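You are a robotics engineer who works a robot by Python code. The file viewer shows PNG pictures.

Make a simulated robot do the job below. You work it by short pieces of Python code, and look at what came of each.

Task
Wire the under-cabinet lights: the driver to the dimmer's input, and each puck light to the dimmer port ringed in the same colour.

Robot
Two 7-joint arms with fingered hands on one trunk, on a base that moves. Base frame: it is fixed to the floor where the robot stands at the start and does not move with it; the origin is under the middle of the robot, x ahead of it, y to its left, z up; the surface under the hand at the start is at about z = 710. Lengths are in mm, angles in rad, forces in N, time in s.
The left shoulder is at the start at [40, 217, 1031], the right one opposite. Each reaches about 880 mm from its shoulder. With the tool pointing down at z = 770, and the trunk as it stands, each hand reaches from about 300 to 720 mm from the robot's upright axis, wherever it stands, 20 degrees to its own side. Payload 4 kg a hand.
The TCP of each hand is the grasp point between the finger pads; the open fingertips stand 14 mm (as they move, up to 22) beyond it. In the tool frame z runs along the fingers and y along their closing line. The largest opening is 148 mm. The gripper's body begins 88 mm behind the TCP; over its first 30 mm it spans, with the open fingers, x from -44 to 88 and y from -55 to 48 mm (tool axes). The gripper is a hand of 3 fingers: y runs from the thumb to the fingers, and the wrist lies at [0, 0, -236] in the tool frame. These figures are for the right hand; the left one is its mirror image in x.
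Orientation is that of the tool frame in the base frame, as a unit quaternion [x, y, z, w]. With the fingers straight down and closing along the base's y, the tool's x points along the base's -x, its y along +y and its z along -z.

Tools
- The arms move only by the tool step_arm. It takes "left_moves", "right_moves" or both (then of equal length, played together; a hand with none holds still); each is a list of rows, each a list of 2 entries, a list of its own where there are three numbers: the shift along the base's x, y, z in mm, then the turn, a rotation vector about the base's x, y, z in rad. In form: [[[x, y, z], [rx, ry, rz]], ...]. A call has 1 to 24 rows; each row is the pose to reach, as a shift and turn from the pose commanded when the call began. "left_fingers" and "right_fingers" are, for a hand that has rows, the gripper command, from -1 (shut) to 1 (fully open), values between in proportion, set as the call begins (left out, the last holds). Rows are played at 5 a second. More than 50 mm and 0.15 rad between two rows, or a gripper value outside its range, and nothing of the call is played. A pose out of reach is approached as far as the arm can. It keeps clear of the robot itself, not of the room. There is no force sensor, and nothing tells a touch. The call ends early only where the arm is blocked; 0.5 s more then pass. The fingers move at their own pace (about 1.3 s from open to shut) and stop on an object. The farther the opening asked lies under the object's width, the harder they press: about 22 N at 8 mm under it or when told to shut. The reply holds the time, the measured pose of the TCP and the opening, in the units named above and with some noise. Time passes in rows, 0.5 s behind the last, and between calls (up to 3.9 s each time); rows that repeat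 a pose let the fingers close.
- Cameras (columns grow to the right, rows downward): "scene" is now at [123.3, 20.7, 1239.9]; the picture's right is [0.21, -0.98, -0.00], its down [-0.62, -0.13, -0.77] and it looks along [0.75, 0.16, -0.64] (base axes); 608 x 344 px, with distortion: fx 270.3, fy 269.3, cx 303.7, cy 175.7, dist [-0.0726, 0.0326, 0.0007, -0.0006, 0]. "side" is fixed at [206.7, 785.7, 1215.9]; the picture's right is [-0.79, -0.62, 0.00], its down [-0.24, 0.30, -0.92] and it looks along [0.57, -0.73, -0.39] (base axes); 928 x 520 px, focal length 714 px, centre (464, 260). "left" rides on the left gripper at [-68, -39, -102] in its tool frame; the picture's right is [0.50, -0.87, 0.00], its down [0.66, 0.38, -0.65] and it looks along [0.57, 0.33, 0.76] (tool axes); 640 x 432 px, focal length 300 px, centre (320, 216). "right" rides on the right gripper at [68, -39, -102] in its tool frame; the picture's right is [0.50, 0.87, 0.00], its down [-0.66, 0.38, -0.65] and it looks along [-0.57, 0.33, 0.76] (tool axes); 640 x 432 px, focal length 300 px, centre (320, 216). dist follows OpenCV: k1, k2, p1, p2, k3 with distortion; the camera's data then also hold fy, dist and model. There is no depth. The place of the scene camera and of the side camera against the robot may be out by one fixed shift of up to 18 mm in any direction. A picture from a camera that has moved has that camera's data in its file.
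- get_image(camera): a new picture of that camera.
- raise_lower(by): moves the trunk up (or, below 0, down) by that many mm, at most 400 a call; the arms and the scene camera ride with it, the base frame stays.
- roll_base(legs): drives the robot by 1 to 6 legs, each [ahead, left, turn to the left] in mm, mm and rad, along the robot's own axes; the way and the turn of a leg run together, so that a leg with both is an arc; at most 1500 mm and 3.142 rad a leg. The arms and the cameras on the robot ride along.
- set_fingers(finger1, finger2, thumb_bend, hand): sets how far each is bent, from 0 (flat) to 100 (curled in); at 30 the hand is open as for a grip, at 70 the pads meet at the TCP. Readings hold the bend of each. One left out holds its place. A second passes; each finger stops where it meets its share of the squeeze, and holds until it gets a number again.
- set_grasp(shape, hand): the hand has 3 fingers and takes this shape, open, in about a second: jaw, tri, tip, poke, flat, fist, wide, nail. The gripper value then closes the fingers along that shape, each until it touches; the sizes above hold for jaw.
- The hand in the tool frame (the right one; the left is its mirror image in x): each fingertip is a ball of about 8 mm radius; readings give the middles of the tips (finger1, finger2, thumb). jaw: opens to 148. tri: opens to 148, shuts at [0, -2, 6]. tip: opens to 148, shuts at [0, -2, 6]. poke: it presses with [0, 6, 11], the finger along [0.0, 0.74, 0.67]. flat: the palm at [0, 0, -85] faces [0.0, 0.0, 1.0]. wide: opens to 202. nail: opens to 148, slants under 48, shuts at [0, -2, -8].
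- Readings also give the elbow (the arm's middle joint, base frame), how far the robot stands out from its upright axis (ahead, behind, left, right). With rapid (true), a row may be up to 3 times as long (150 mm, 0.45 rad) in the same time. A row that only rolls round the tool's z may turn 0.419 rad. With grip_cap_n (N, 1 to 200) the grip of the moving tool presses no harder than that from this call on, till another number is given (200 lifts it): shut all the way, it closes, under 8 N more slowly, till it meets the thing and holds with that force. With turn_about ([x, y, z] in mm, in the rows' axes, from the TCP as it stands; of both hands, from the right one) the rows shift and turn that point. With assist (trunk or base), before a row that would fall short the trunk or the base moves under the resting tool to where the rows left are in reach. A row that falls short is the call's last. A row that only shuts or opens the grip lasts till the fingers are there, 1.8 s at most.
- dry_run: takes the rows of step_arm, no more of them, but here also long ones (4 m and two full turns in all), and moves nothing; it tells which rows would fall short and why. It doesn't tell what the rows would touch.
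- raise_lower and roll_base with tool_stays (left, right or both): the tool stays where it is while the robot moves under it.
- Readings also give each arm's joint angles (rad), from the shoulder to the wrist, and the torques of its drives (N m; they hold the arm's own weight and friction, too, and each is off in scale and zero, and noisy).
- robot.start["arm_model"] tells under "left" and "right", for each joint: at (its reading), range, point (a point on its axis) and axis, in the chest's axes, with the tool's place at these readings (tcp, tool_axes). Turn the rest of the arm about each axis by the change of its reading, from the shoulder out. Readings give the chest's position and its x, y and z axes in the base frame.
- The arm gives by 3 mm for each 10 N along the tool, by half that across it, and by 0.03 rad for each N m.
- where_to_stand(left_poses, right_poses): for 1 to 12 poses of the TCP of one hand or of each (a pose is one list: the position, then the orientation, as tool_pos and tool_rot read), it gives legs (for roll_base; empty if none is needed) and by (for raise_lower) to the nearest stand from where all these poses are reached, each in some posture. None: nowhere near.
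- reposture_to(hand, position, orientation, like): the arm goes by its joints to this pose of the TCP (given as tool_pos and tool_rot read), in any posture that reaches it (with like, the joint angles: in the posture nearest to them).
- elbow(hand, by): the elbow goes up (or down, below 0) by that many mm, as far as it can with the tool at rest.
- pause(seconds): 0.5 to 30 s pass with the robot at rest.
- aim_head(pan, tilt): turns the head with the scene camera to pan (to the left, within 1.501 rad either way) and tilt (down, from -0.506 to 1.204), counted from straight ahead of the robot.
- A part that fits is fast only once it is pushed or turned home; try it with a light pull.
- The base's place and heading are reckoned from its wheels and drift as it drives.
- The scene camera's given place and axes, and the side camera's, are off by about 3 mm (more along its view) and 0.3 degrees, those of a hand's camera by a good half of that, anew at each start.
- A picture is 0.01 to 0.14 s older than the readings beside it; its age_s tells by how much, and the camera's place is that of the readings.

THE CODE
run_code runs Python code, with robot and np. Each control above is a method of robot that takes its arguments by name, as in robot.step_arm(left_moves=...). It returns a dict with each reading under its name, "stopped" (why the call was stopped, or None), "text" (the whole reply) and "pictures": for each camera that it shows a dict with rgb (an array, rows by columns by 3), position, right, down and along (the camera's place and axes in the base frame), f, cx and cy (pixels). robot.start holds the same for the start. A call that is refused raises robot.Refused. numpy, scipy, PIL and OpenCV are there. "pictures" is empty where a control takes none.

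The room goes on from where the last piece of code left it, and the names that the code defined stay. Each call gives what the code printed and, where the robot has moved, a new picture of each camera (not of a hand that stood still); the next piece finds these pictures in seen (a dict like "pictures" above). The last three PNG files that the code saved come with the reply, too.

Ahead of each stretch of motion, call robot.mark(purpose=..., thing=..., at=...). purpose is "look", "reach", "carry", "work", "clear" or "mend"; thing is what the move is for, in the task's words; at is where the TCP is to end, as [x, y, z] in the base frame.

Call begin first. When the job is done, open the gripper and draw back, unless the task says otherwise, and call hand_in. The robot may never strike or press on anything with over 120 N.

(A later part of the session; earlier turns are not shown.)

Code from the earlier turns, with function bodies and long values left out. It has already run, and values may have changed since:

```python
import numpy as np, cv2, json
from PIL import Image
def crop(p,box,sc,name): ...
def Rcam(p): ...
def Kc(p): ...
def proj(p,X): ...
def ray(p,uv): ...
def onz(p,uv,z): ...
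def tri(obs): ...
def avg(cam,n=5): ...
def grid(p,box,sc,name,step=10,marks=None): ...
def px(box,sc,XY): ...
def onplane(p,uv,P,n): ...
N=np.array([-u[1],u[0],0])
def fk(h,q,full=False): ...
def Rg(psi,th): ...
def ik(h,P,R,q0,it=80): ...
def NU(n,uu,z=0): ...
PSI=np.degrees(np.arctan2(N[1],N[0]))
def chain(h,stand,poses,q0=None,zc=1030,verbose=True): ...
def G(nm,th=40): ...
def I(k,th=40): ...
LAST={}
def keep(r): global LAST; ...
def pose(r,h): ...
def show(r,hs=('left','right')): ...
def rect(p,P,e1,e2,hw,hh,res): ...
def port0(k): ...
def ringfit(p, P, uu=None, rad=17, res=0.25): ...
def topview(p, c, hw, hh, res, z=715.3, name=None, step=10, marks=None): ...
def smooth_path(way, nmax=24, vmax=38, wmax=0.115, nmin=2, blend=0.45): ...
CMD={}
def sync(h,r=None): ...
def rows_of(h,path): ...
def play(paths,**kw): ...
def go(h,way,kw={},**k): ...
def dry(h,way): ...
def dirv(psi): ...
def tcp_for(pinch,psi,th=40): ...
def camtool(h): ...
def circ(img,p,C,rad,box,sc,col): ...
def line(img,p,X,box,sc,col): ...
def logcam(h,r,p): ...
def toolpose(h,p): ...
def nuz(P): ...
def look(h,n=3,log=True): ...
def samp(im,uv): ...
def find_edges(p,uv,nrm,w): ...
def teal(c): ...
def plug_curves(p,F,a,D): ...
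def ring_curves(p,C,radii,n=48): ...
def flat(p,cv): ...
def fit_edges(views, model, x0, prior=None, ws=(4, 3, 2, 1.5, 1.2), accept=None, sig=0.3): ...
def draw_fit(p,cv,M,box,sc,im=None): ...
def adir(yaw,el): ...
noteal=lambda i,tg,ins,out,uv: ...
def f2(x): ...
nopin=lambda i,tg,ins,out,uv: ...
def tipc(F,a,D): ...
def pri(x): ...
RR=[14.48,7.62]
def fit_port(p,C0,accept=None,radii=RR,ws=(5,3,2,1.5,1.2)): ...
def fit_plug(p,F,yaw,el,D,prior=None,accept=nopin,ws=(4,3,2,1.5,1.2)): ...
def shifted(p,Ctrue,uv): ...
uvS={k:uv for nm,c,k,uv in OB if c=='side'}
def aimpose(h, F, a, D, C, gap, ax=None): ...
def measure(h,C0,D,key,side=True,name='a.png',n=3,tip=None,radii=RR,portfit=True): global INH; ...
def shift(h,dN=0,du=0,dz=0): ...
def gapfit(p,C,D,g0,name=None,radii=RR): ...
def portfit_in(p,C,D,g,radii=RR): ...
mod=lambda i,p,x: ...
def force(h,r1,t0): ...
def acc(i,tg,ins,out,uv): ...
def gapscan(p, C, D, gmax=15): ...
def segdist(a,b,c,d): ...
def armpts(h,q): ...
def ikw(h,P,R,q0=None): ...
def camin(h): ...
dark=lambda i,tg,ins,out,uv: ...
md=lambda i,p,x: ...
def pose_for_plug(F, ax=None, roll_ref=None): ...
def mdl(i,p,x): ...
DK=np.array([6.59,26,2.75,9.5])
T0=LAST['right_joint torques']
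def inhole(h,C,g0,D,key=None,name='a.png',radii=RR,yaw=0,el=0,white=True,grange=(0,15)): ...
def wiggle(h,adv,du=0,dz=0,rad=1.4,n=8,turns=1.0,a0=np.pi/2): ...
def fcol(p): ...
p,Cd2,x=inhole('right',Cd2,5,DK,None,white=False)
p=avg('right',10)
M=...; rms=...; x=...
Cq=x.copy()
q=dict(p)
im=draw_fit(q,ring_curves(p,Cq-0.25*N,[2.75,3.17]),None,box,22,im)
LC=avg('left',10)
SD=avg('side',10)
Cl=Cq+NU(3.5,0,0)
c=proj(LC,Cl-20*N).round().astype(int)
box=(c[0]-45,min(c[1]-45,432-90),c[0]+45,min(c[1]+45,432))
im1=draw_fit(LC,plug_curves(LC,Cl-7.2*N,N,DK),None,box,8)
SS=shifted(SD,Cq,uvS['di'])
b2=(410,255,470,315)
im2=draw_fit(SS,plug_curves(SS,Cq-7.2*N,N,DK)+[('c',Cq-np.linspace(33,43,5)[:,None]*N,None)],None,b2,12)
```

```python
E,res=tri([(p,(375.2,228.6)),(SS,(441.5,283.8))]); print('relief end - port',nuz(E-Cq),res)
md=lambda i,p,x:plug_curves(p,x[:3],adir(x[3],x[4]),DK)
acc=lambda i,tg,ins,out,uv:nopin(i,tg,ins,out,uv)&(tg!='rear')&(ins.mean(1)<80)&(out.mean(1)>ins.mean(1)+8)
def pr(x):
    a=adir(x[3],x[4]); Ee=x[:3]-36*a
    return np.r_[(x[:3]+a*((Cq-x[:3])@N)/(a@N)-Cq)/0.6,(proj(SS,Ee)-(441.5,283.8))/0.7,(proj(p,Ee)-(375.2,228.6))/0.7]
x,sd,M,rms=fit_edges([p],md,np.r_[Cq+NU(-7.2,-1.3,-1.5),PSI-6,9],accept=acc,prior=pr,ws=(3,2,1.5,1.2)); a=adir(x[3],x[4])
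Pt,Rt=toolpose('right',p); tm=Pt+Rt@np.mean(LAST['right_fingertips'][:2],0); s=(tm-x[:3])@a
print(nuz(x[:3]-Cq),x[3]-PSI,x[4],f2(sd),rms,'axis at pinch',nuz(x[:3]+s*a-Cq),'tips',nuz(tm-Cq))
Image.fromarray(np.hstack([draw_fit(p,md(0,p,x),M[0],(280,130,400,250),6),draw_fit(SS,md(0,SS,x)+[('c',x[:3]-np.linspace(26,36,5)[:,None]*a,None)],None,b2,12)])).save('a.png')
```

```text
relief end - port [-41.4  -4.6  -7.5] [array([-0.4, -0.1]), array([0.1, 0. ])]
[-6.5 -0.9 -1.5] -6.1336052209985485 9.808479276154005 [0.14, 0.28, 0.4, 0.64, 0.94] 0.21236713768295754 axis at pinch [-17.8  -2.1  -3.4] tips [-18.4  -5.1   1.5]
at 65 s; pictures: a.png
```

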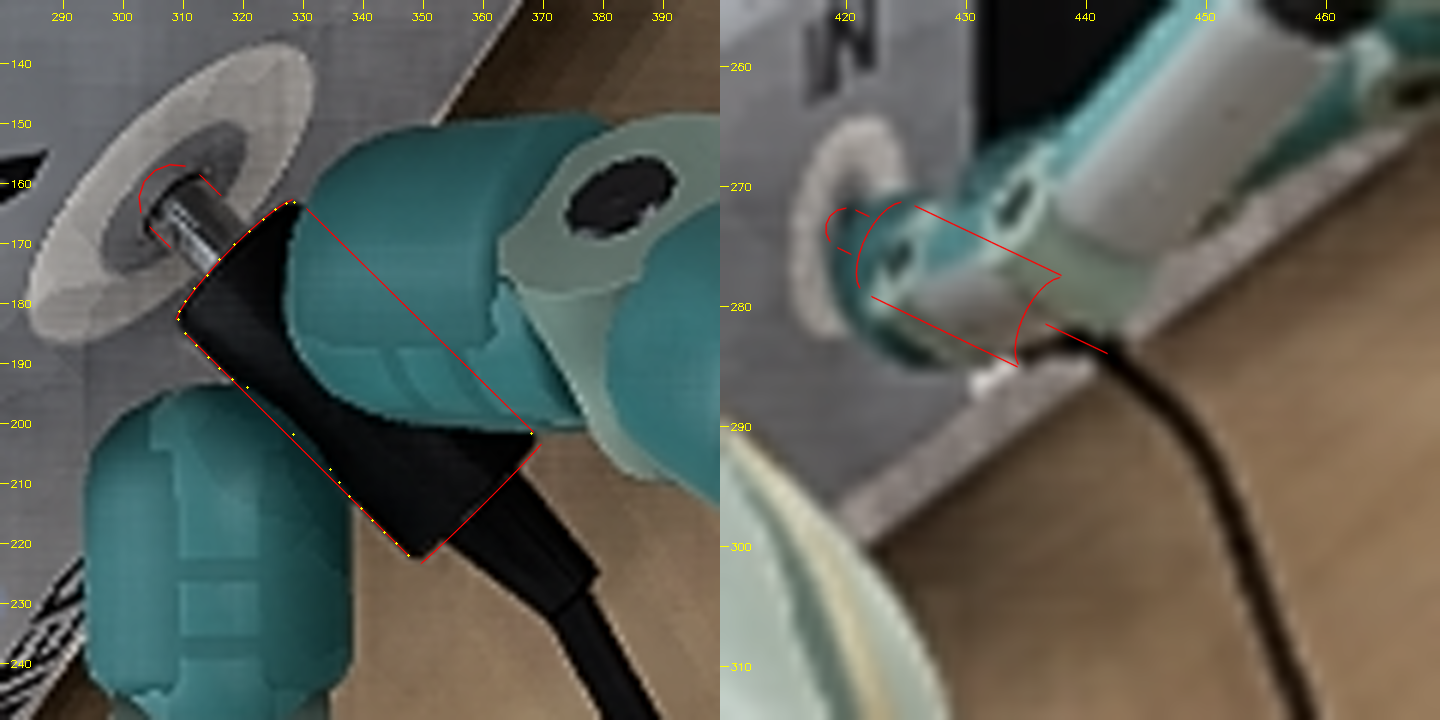

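```python
r=go('right',[shift('right',0.5,2.8,4.0)],vmax=1.8); print(r['right_fingertips'][:2],force('right',r,T0)[0])
p,Cd2,x=inhole('right',Cd2,5,DK,'di',white=False,yaw=-2,el=3); print('col',fcol(p))
```

```text
right at [881.   12.5 775.5] NUz [868.9 146.  775.5] err NUz [-2.3 -3.1 -1.3] rot mrad [4.1 6.8 3.3] t 66.7
[[10.2, 6.1, 3.4], [-12.1, 4.5, 4.2]] [3.9 1.1 1. ]
right tcp(cam) [869.  146.8 775.9] err [-2.2 -2.3 -0.9] rot mrad NUz [ 4.3 -4.2  2.3] pinch [866.4 146.7 765.9]
 port [884.5 149.8 765. ] [0.09, 0.15, 0.23] rms 0.17
 scan gap 6.2 score 36
 face-port [-6.2, -0.34, -0.16] yaw -2.6 el 2.0 [0.09, 0.15, 0.21, 0.45, 0.64] rms 0.18 | tips rel rim [15.1 -2.4  5.6] | F in tool [ 2.4 -0.  14.5]
col 315.5
at 67 s; pictures: scene, right, side, a.png
```

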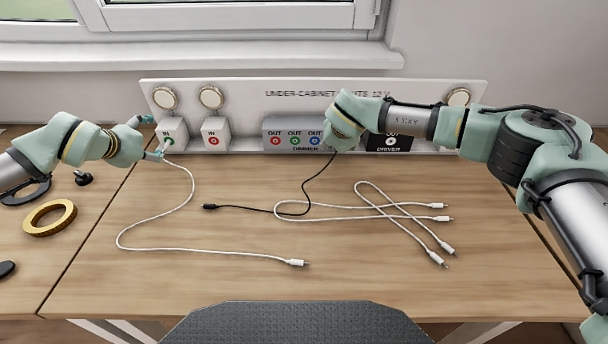

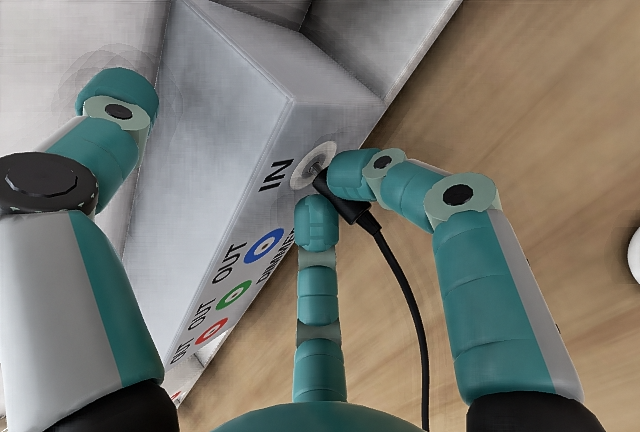

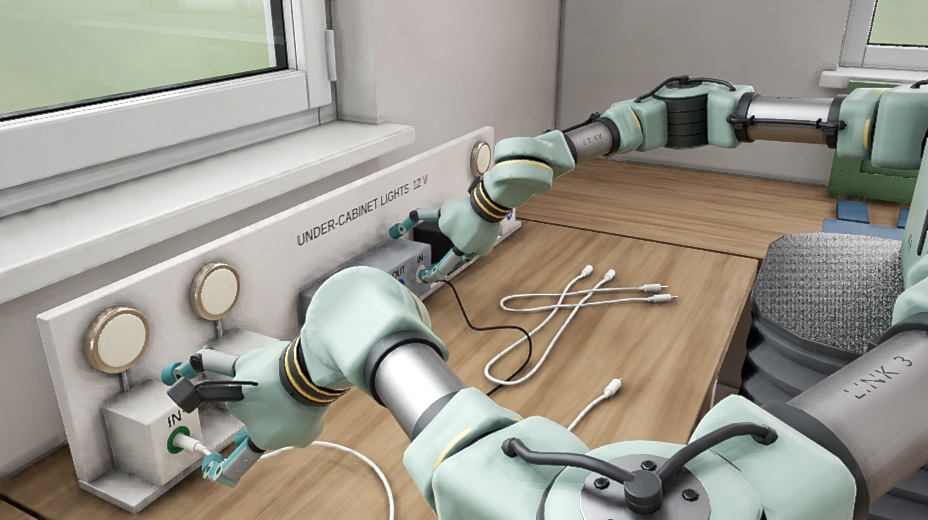

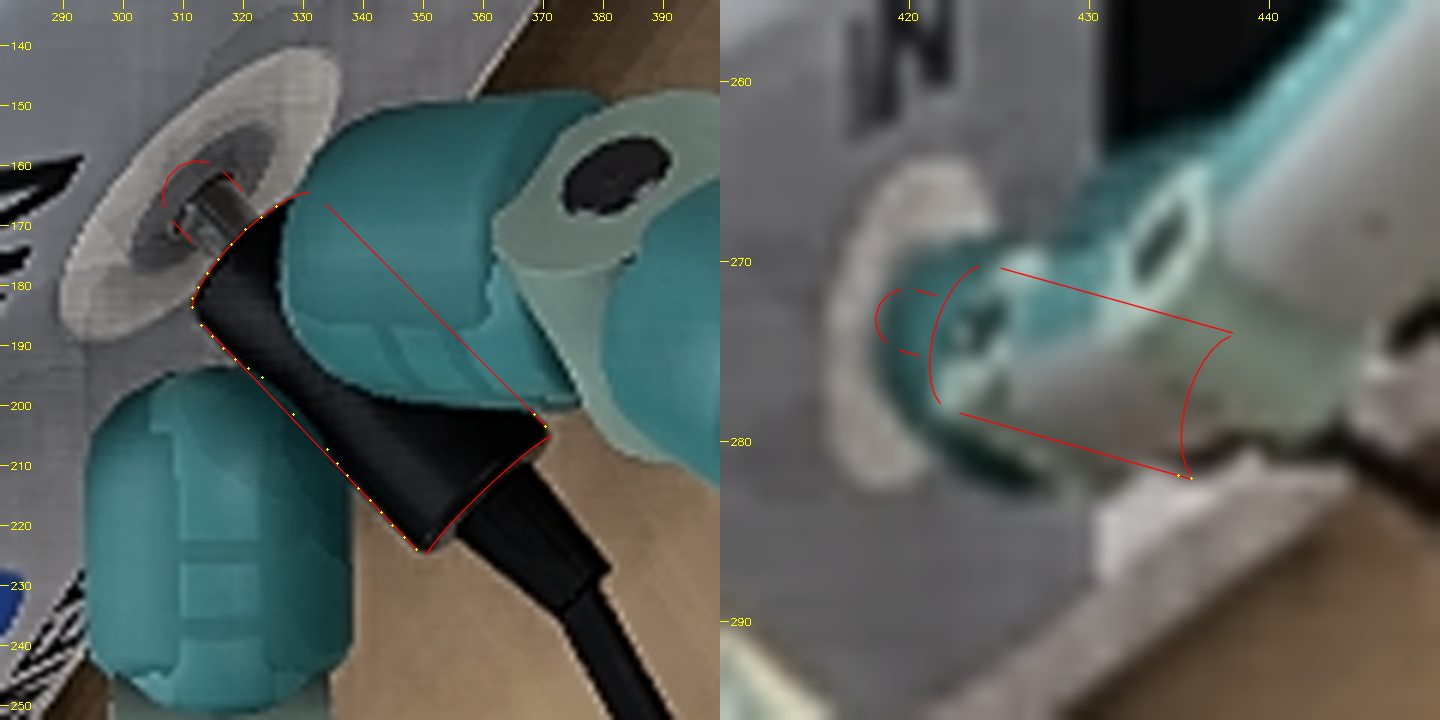

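```python
r=go('right',[shift('right',3.2,1.0,0.6)],vmax=1.5); print(r['right_fingertips'][:2],force('right',r,T0)[0])
p,Cd2,x=inhole('right',Cd2,4,DK,'di',white=False,yaw=-2,el=3); print('col',fcol(p))
```

```text
right at [884.7  11.  776.9] NUz [872.3 148.2 776.9] err NUz [-2.1 -1.9 -0.5] rot mrad [3.5 4.9 1.5] t 67.9
[[11.1, 5.4, 4.0], [-12.1, 4.5, 4.2]] [4.2 1.2 0.7]
right tcp(cam) [872.6 147.  777. ] err [-1.8 -3.1 -0.4] rot mrad NUz [ 3.7 -6.2  1.9] pinch [870.1 146.9 767. ]
 port [884.8 149.3 765.1] [0.1, 0.18, 0.27] rms 0.22
 scan gap 0.0 score 24
 face-port [0.58, 0.14, 0.02] yaw 1.3 el 2.5 [0.1, 0.17, 0.25, 0.54, 0.83] rms 0.23 | tips rel rim [12.1 -3.5  6.8] | F in tool [ 2.1 -2.1 17.4]
col 308.5
at 68 s; pictures: scene, right, side, a.png
```

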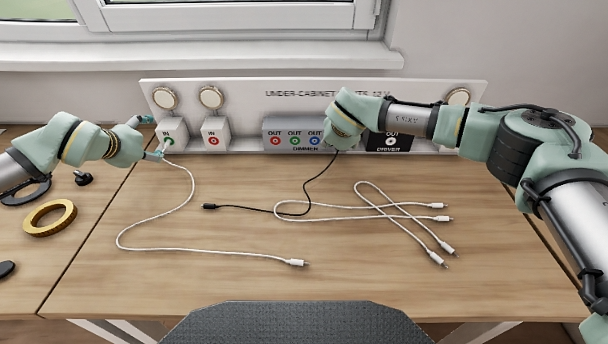

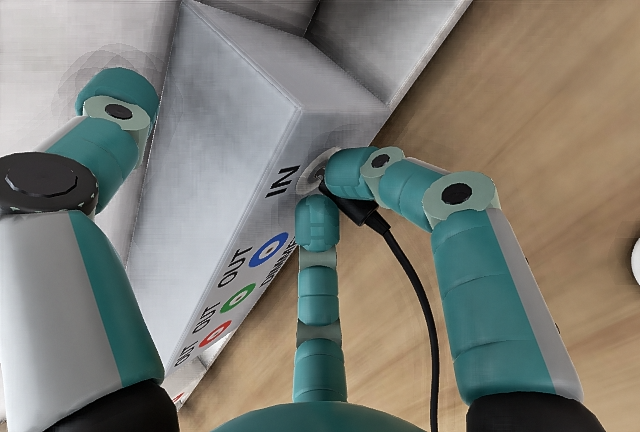

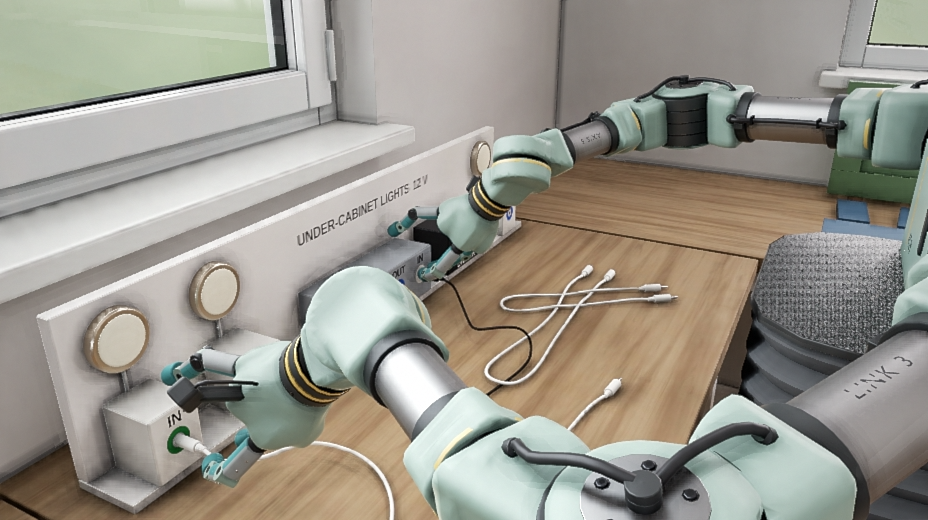

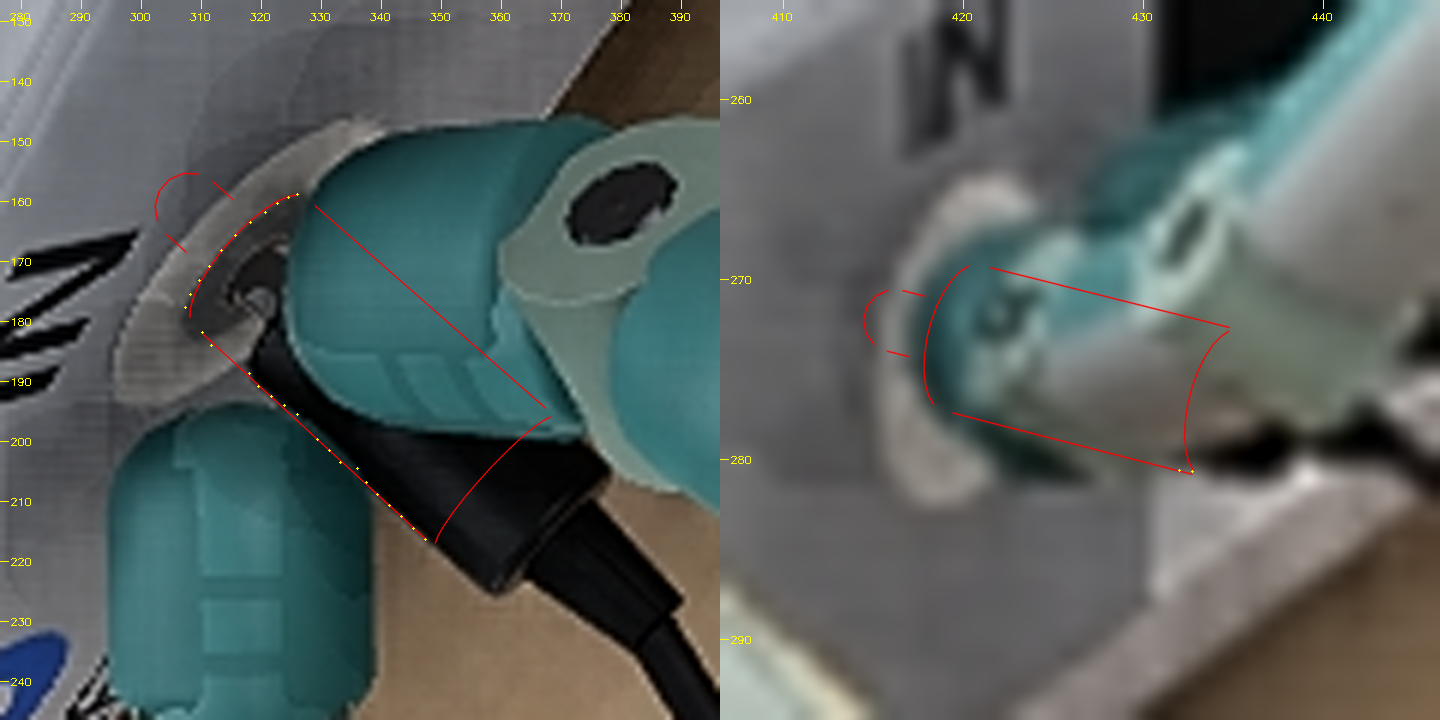

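```python
robot.mark(purpose='mend',thing="black plug in the dimmer's input",at=(Cd2+NU(-37,0,7)).tolist())
r=keep(robot.set_fingers(finger1=63,finger2=63,hand='right')); show(r,['right'])
p,Cd2,x=inhole('right',Cd2,6,DK,'di',white=False,yaw=0,el=6,grange=(3,10))
```

```text
t 69.2 stopped None
right [886.4, 9.0, 776.9] [0.713, -0.61, 0.224, -0.264] w 73.1 bend [63.0, 63.0, 37.0] 
   tips [[17.6, 11.5, 5.0], [-18.4, 11.5, 6.0], [0.1, -76.1, 5.6]] 
   q [1.51, 0.356, -1.705, 1.375, -2.648, 1.309, 0.909] elbow [607.9, -260.7, 1006.6]
right tcp(cam) [873.9 149.1 778.1] err [-0.5 -1.1  0.7] rot mrad NUz [ 4.  -2.5 -0.7] pinch [871.4 149.  768.1]
 port [884.6 148.8 765.2] [0.08, 0.16, 0.24] rms 0.16
 scan gap 6.4 score 45
 face-port [-5.89, 0.29, -0.88] yaw 2.2 el 6.5 [0.07, 0.12, 0.19, 0.36, 0.6] rms 0.16 | tips rel rim [15.8 -1.6  5.1] | F in tool [-0.   5.2 13.6]
at 69 s; pictures: scene, right, side, a.png
```

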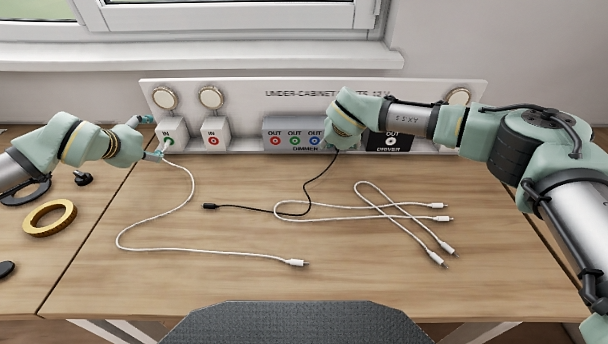

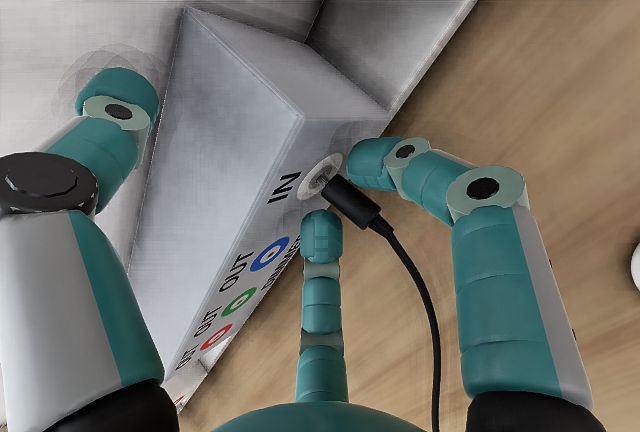

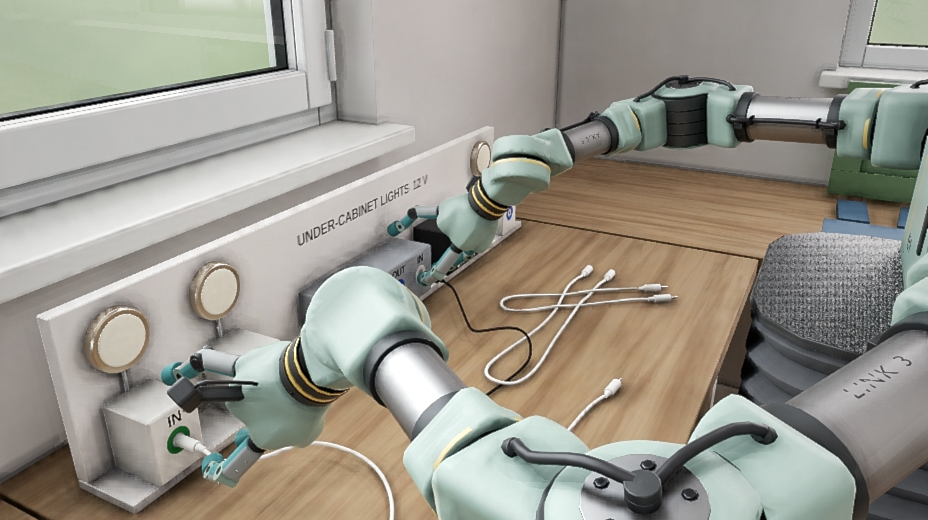

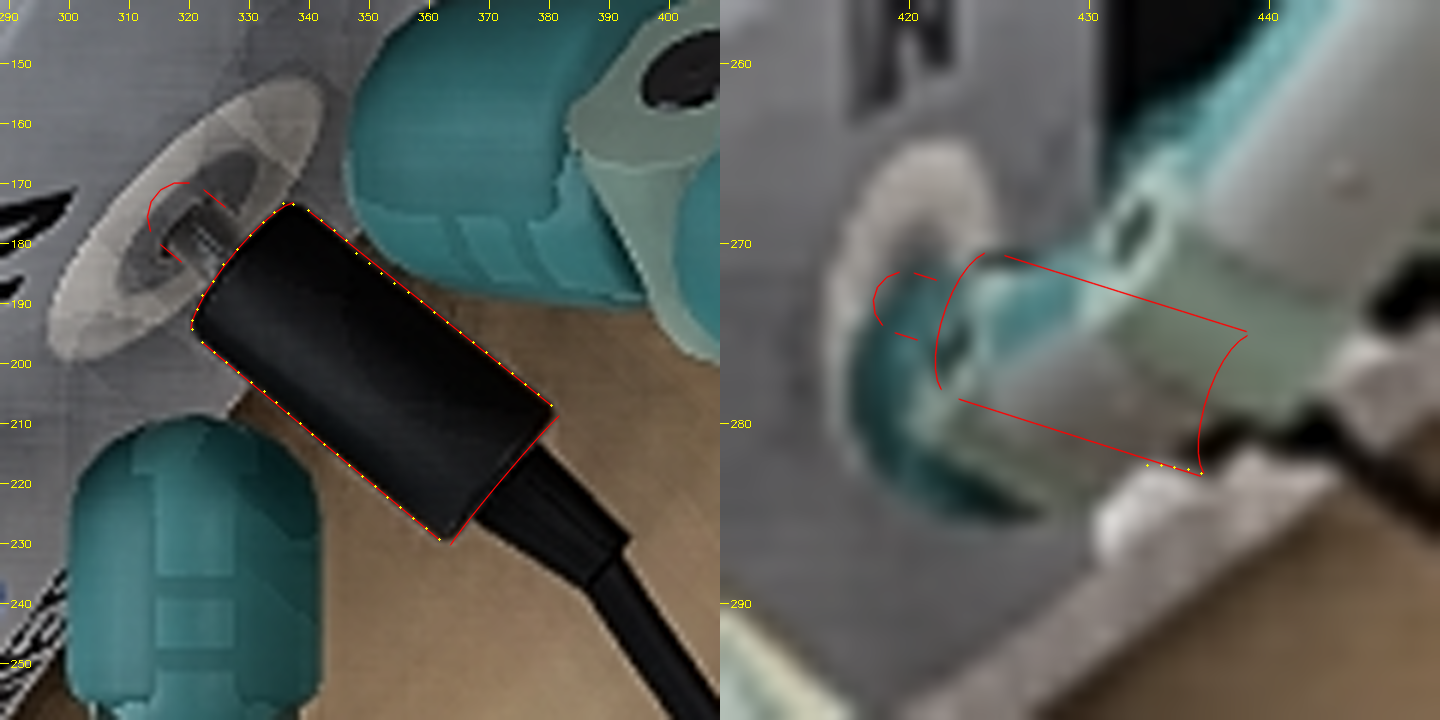

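```python
OFF={'left':(1.5,4.3),'right':(-1.8,3.6)}
def toshoulder(h,C,gap,p,th=47,du=0,dz=0):
    Pt,Rt=toolpose(h,p); err=Pt-CMD[h][0]; Rerr=Rt@CMD[h][1].T
    Pn=C+NU(-(gap+33.0),OFF[h][0]+du,OFF[h][1]+dz)
    return go(h,[(Pn-err,Rg(PSI,th))],vmax=9,wmax=0.05)
r=toshoulder('right',Cd2,5.9,p,du=0.5,dz=-0.3); T0=r['right_joint torques']
p,Cd2,x=inhole('right',Cd2,6,DK,'di',white=False,yaw=2,el=6,grange=(3,10))
print('tcp-port',nuz(toolpose('right',p)[0]-Cd2))
```

```text
right at [858.7   6.1 767.4] NUz [845.8 148.3 767.4] err NUz [-0.4 -0.2 -0.4] rot mrad [-0.8  2.2 -1.8] t 71.0
right tcp(cam) [846.2 148.5 767.3] err [-0.1 -0.1 -0.5] rot mrad NUz [ 0.7 -2.8 -3. ] pinch [844.8 148.5 757.1]
 port [883.9 149.7 764.2] [0.14, 0.15, 0.18] rms 0.20
 scan gap 5.8 score 26
 face-port [-6.03, 0.39, -0.78] yaw 1.8 el 6.7 [0.07, 0.08, 0.11, 0.34, 0.52] rms 0.17 | tips rel rim [-9.8 -2.8 -5.2] | F in tool [  1.5 -18.9  25.9]
tcp-port [-37.8  -1.2   3.1]
at 71 s; pictures: scene, right, side, a.png
```

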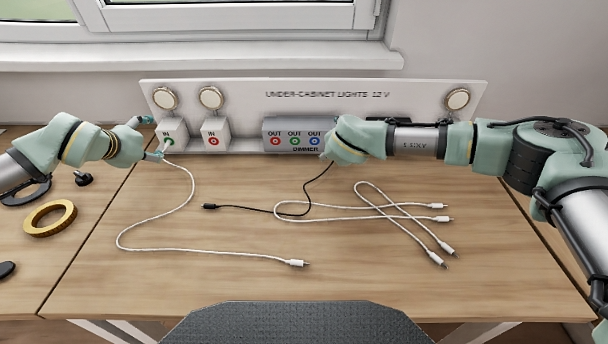

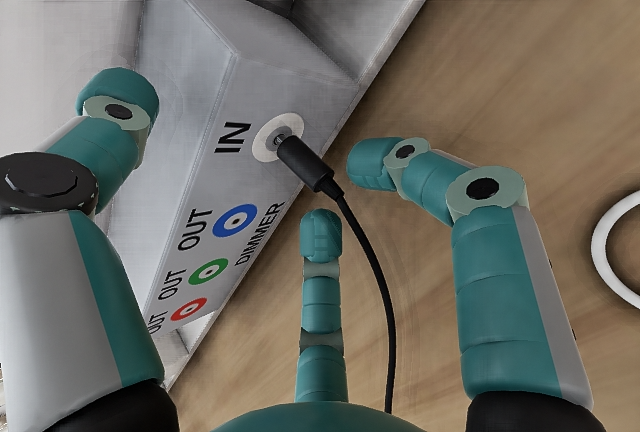

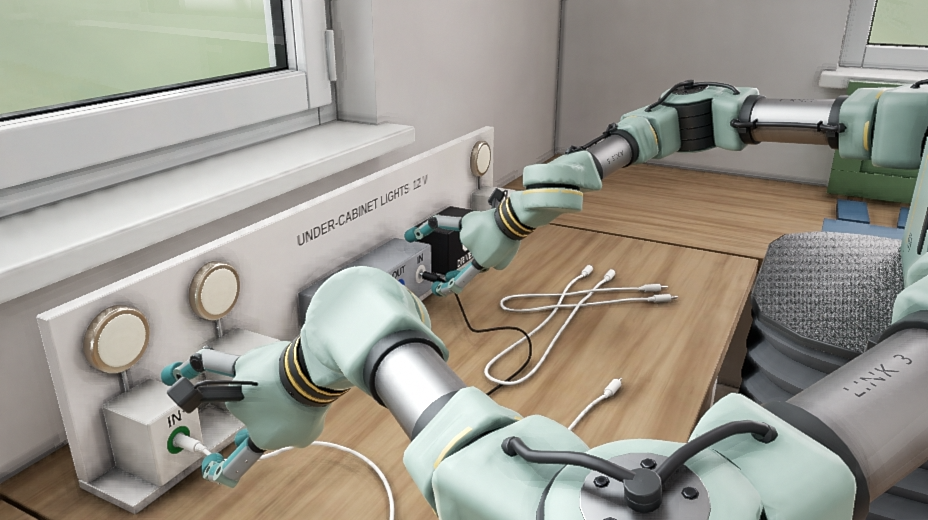

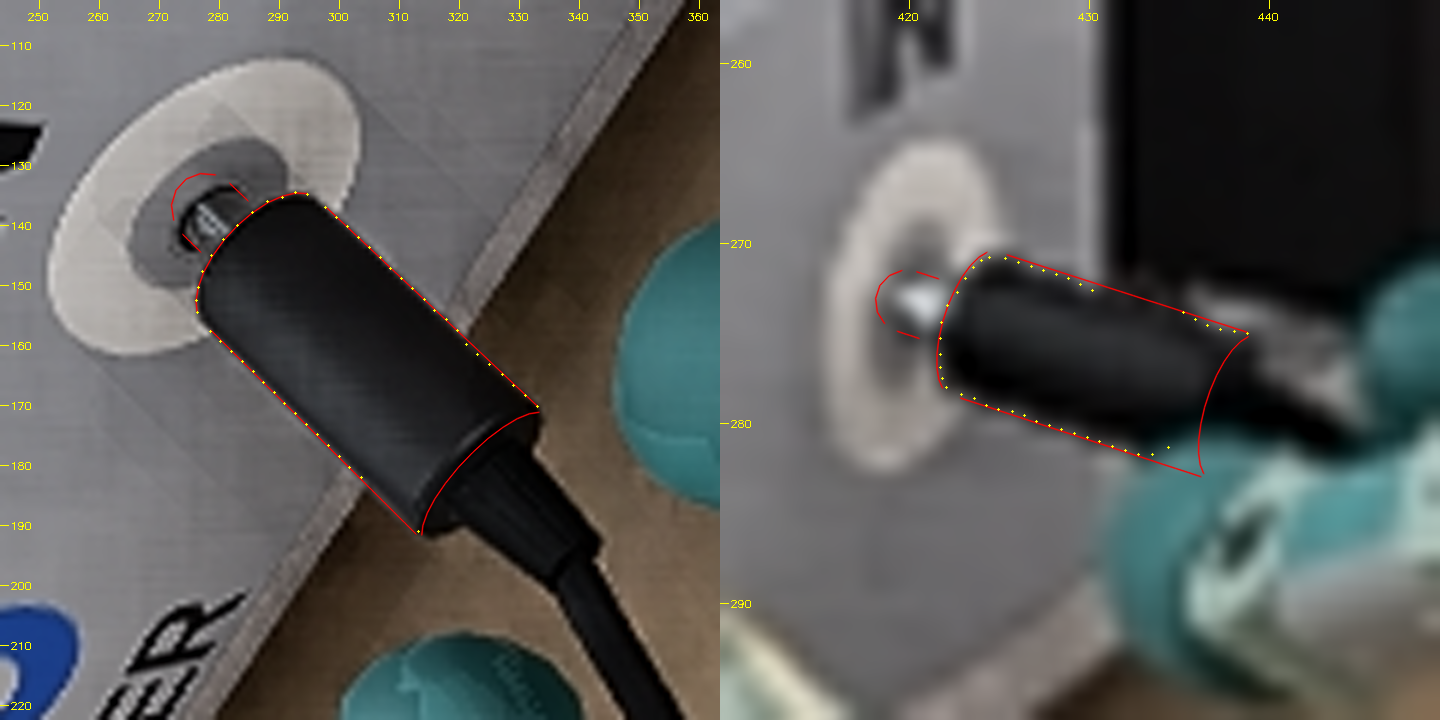

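```python
r=keep(robot.set_fingers(finger1=76,finger2=76,hand='right')); print(r['right_fingertips'][:2],force('right',r,T0)[0])
p,Cd2,x=inhole('right',Cd2,6,DK,'di',white=False,yaw=0,el=2,grange=(2,10))
print('tcp-port',nuz(toolpose('right',p)[0]-Cd2))
```

```text
[[7.9, 3.2, 3.0], [-7.2, 2.0, 1.9]] [ 4.3 -0.5  0.1]
right tcp(cam) [844.1 147.6 767.9] err [-2.1 -1.   0.1] rot mrad NUz [ 1.4 -4.5 -4. ] pinch [842.7 147.6 757.7]
 port [884.3 148.7 765.3] [0.14, 0.14, 0.17] rms 0.20
 scan gap 6.8 score 30
 face-port [-6.2, 0.33, -0.46] yaw 2.6 el 3.8 [0.08, 0.09, 0.12, 0.48, 0.73] rms 0.17 | tips rel rim [-8.  -2.3  1.2] | F in tool [  1.3 -21.   26.8]
tcp-port [-40.1  -1.2   2.6]
at 72 s; pictures: scene, right, side, a.png
```

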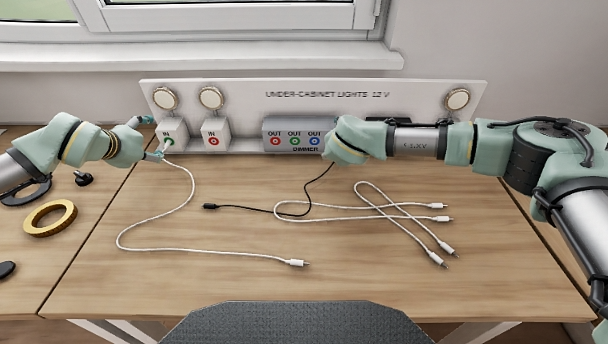

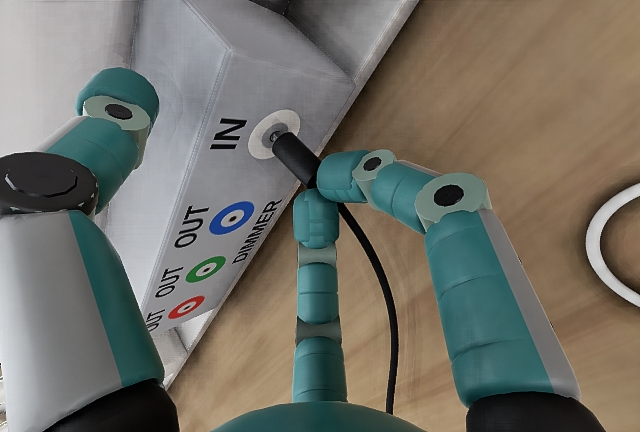

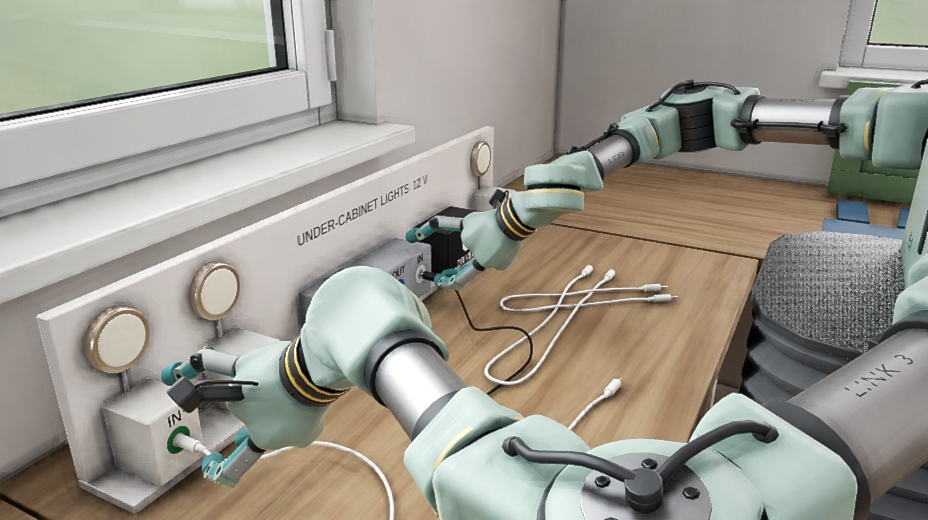

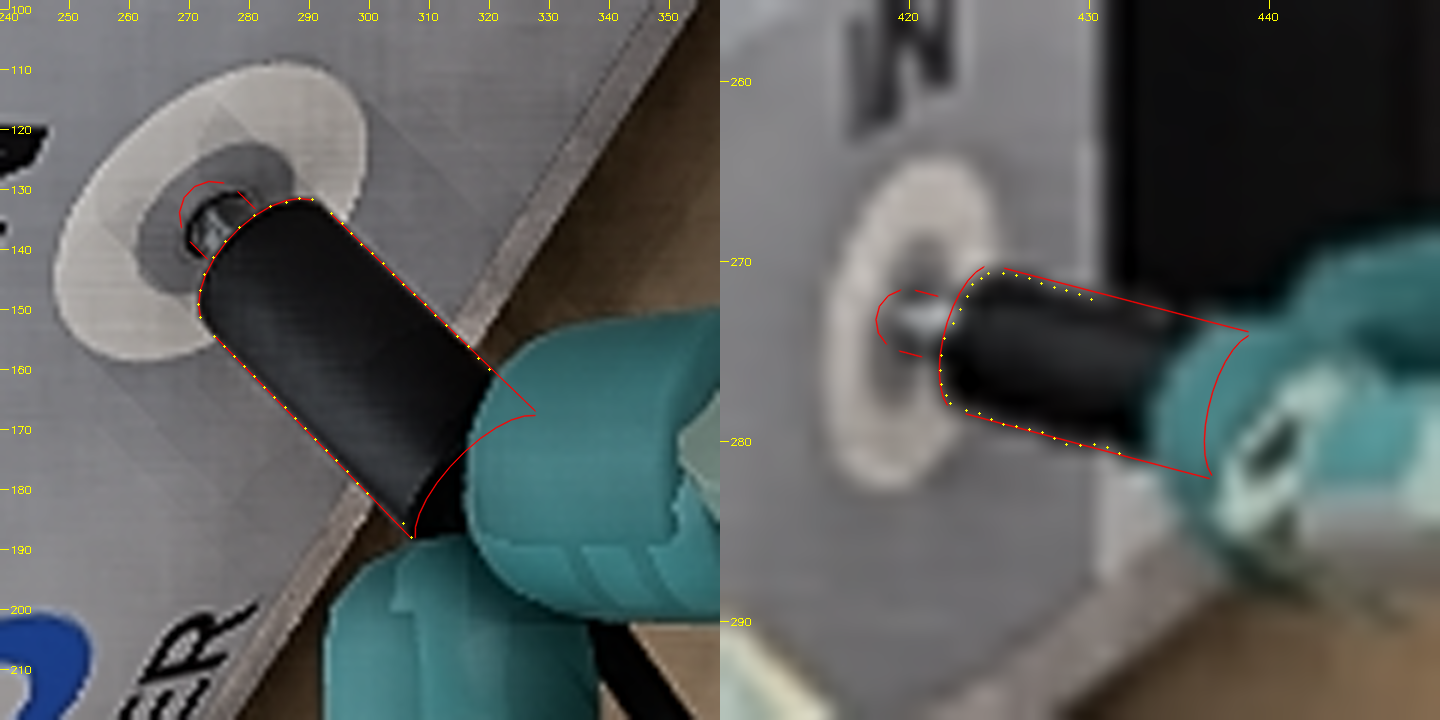

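```python
robot.mark(purpose='work',thing="black plug into the dimmer's input",at=shift('right',8,-1,2.3)[0].tolist())
def wiggle(h,adv,du=0,dz=0,rad=1.4,n=8,turns=1.0,a0=np.pi/2,lead=0):
    P0,R0=CMD[h]; path=[]
    if lead: path+=[(P0+NU(lead*s,du*min(1,1.5*s),dz*min(1,1.5*s)),R0) for s in (1/3,2/3,1)]
    for k in range(n):
        an=a0+2*np.pi*turns*k/n
        path.append((P0+NU(lead+(adv-lead)*(k+1)/n,du+rad*np.cos(an),dz+rad*np.sin(an)),R0))
    path.append((P0+NU(adv,du,dz),R0))
    r=play({h:path}); print(' tips',r[h+'_fingertips'][:2],'force',force(h,r,T0)[0]); return r
r=wiggle('right',12.5,-0.8,2.4,rad=1.6,n=7,lead=7)
p,Cd2,x=inhole('right',Cd2,1,DK,'di',white=False,yaw=0,el=0,grange=(0,8))
print('tcp-port',nuz(toolpose('right',p)[0]-Cd2))
```

```text
right at [863.8   8.2 770.4] NUz [851.2 147.2 770.4] err NUz [-7.5 -0.6  0.2] rot mrad [-1.6 18.  -3.1] t 74.7
 tips [[8.0, 6.4, 3.3], [-6.8, 7.4, 3.2]] force [24.  -1.8 -2.9]
right tcp(cam) [850.1 146.9 768.8] err [-8.6 -0.8 -1.4] rot mrad NUz [ -0.3 -18.9  -2.6] pinch [848.6 146.9 758.6]
 port [884.2 149.1 763.9] [0.14, 0.14, 0.19] rms 0.19
 scan gap 2.4 score 26
 face-port [-1.74, 0.04, -0.58] yaw 1.5 el 7.2 [0.11, 0.1, 0.15, 0.49, 0.79] rms 0.23 | tips rel rim [-9.  -2.3  1.5] | F in tool [  2.1 -18.6  27. ]
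tcp-port [-34.   -2.2   4.8]
at 75 s; pictures: scene, right, side, a.png
```

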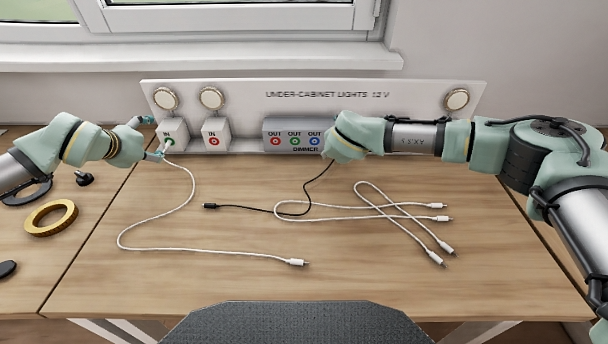

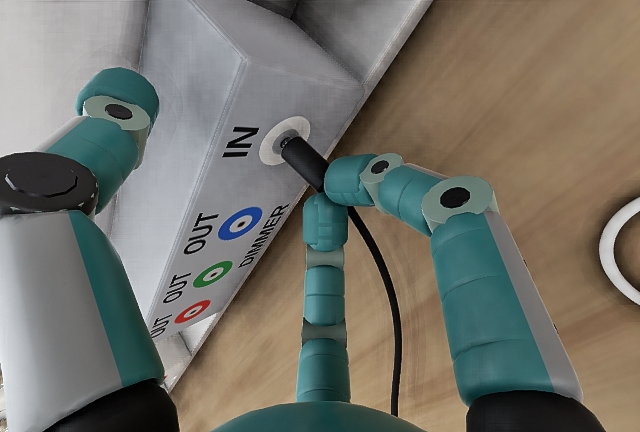

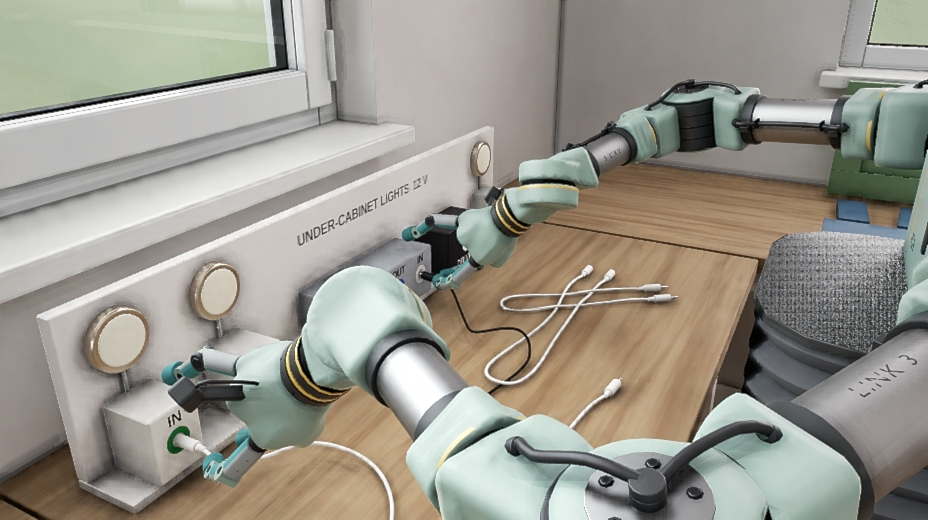

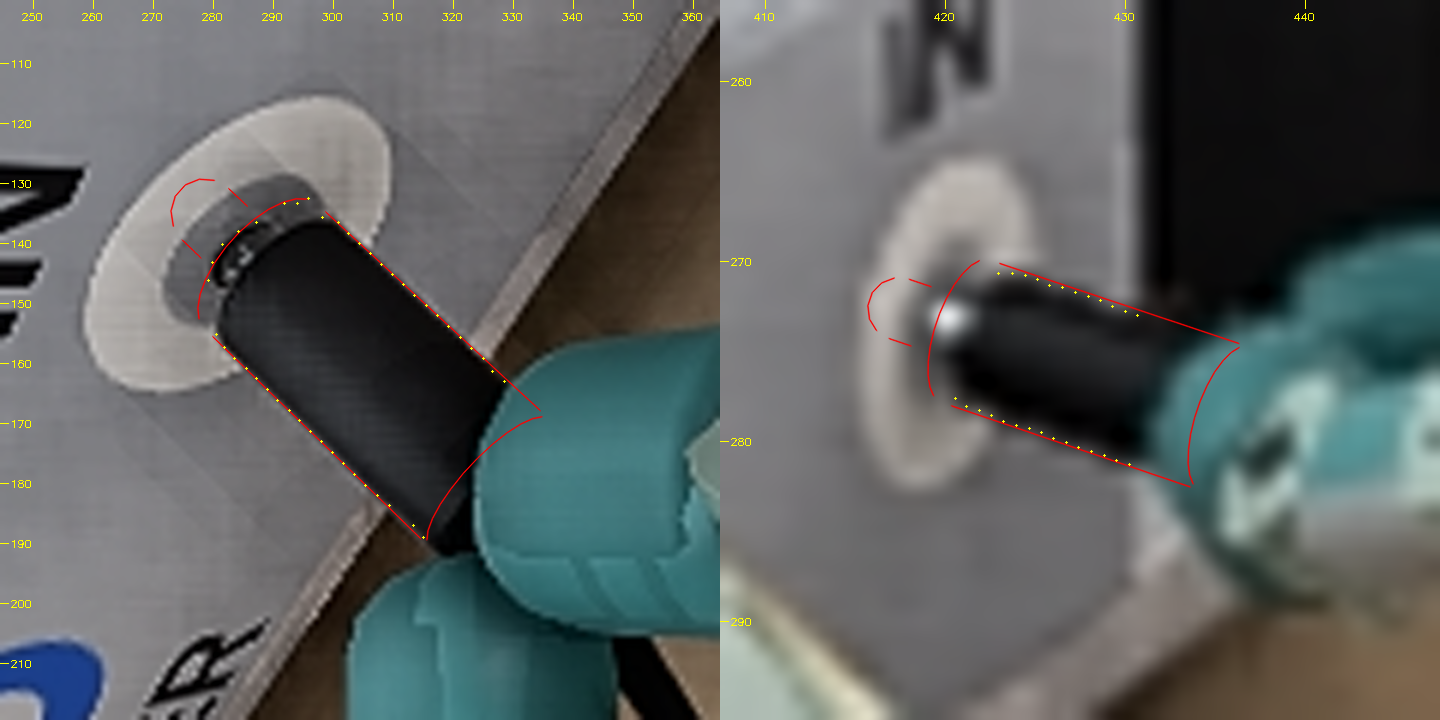

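```python
r=go('right',[shift('right',0,-0.3,5.0)],vmax=1.5); print(r['right_fingertips'][:2],force('right',r,T0)[0])
def inhole(h,C,g0,D,key=None,name='a.png',radii=RR,yaw=0,el=0,white=True,grange=(0,15)):
    p=look(h,4); Pt,Rt=toolpose(h,p); Cn=portfit_in(p,C,D,g0,radii); im=p['rgb'].astype(np.float32); sg=1 if white else -1
    gs=np.arange(grange[0],grange[1],0.2); sc=[]
    for g in gs:
        cv=[c for c in plug_curves(p,Cn-g*N,N,D) if c[0]=='front'][0]; X=cv[1]
        i_=samp(im,proj(p,X-0.7*N)[None])[0].mean(1); o_=samp(im,proj(p,X+0.7*N)[None])[0].mean(1)
        d_=np.array([samp(im,proj(p,X-k*N)[None])[0] for k in (1,1.5,2,2.5,3,4)]); dm=d_.mean(2)
        okc=(np.ptp(d_,axis=2).max(0)<28)&((dm.min(0)>105) if white else (dm.max(0)<62))
        sc.append(np.mean(np.clip(sg*(i_-o_),-30,40)*okc))
    g0=gs[int(np.argmax(sc))]; print(' scan gap %.1f score %.0f'%(g0,max(sc)))
    vs=[p]
    if key: vs.append(shifted(avg('side',6),Cn,uvS[key]))
    md=lambda i,p,x:plug_curves(p,x[:3],adir(x[3],x[4]),D)
    def acc(i,tg,ins,out,uv):
        ok=nopin(i,tg,ins,out,uv)&(tg!='rear')&~teal(out)
        if i==1: ok&=tg!='front'
        return ok&((ins.mean(1)>out.mean(1)-5) if white else ((ins.mean(1)<62)&(out.mean(1)>ins.mean(1)+8)))
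    x,sd,M,rms=fit_edges(vs,md,np.r_[Cn-g0*adir(PSI+yaw,el),PSI+yaw,el],accept=acc,ws=(2.5,2,1.5,1.2),prior=lambda x:(lambda a:np.r_[(x[:3]+a*((Cn-x[:3])@N)/(a@N)-Cn)/0.3,(x[3]-PSI-yaw)/5,(x[4]-el)/5,((Cn-x[:3])@N-g0)/1.0])(adir(x[3],x[4])))
    a=adir(x[3],x[4]); tm=Pt+Rt@np.mean(LAST[h+'_fingertips'][:2],0)
    print(' face-port',f2(nuz(x[:3]-Cn)),'yaw %.1f el %.1f'%(x[3]-PSI,x[4]),f2(sd),'rms %.2f'%rms,'| rim-port',nuz(x[:3]-D[1]*a-Cn),'| tips rel rim',nuz(tm-(x[:3]-D[1]*a)),'| tcp-port',nuz(Pt-Cn))
    c=proj(p,x[:3]-12*a).round().astype(int); box=(c[0]-60,c[1]-60,c[0]+60,c[1]+60)
    ims=[draw_fit(p,md(0,p,x),M[0],box,6)]
    if key:
        c=proj(vs[1],x[:3]-12*a).round().astype(int); b2=(c[0]-20,c[1]-20,c[0]+20,c[1]+20); ims.append(draw_fit(vs[1],md(1,vs[1],x),M[1],b2,18))
    else: ims.append(grid(p,box,6,None))
    Image.fromarray(np.hstack(ims)).save(name)
    return p,Cn,x
p,Cd2,x=inhole('right',Cd2,1,DK,'di',white=False,yaw=0,el=1,grange=(0,8))
```

```text
right at [865.1   9.1 773.5] NUz [852.6 146.5 773.5] err NUz [-6.1 -0.9 -1.7] rot mrad [-2.  13.5 -5. ] t 76.2
[[8.4, 4.8, 3.4], [-7.1, 5.0, 3.3]] [13.2 -1.  -0. ]
right tcp(cam) [853.2 146.9 772.8] err [-5.5 -0.6 -2.4] rot mrad NUz [  1.9 -13.4  -4.2] pinch [851.7 146.9 762.6]
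 port [884.4 149.2 764.5] [0.13, 0.14, 0.19] rms 0.13
 scan gap 0.2 score 40
 face-port [-0.32, -0.09, -0.07] yaw 1.5 el -0.1 [0.09, 0.1, 0.14, 0.59, 0.89] rms 0.13 | rim-port [-26.3   0.6  -0. ] | tips rel rim [-5.9 -2.3  2.6] | tcp-port [-31.2  -2.3   8.4]
at 76 s; pictures: scene, right, side, a.png
```

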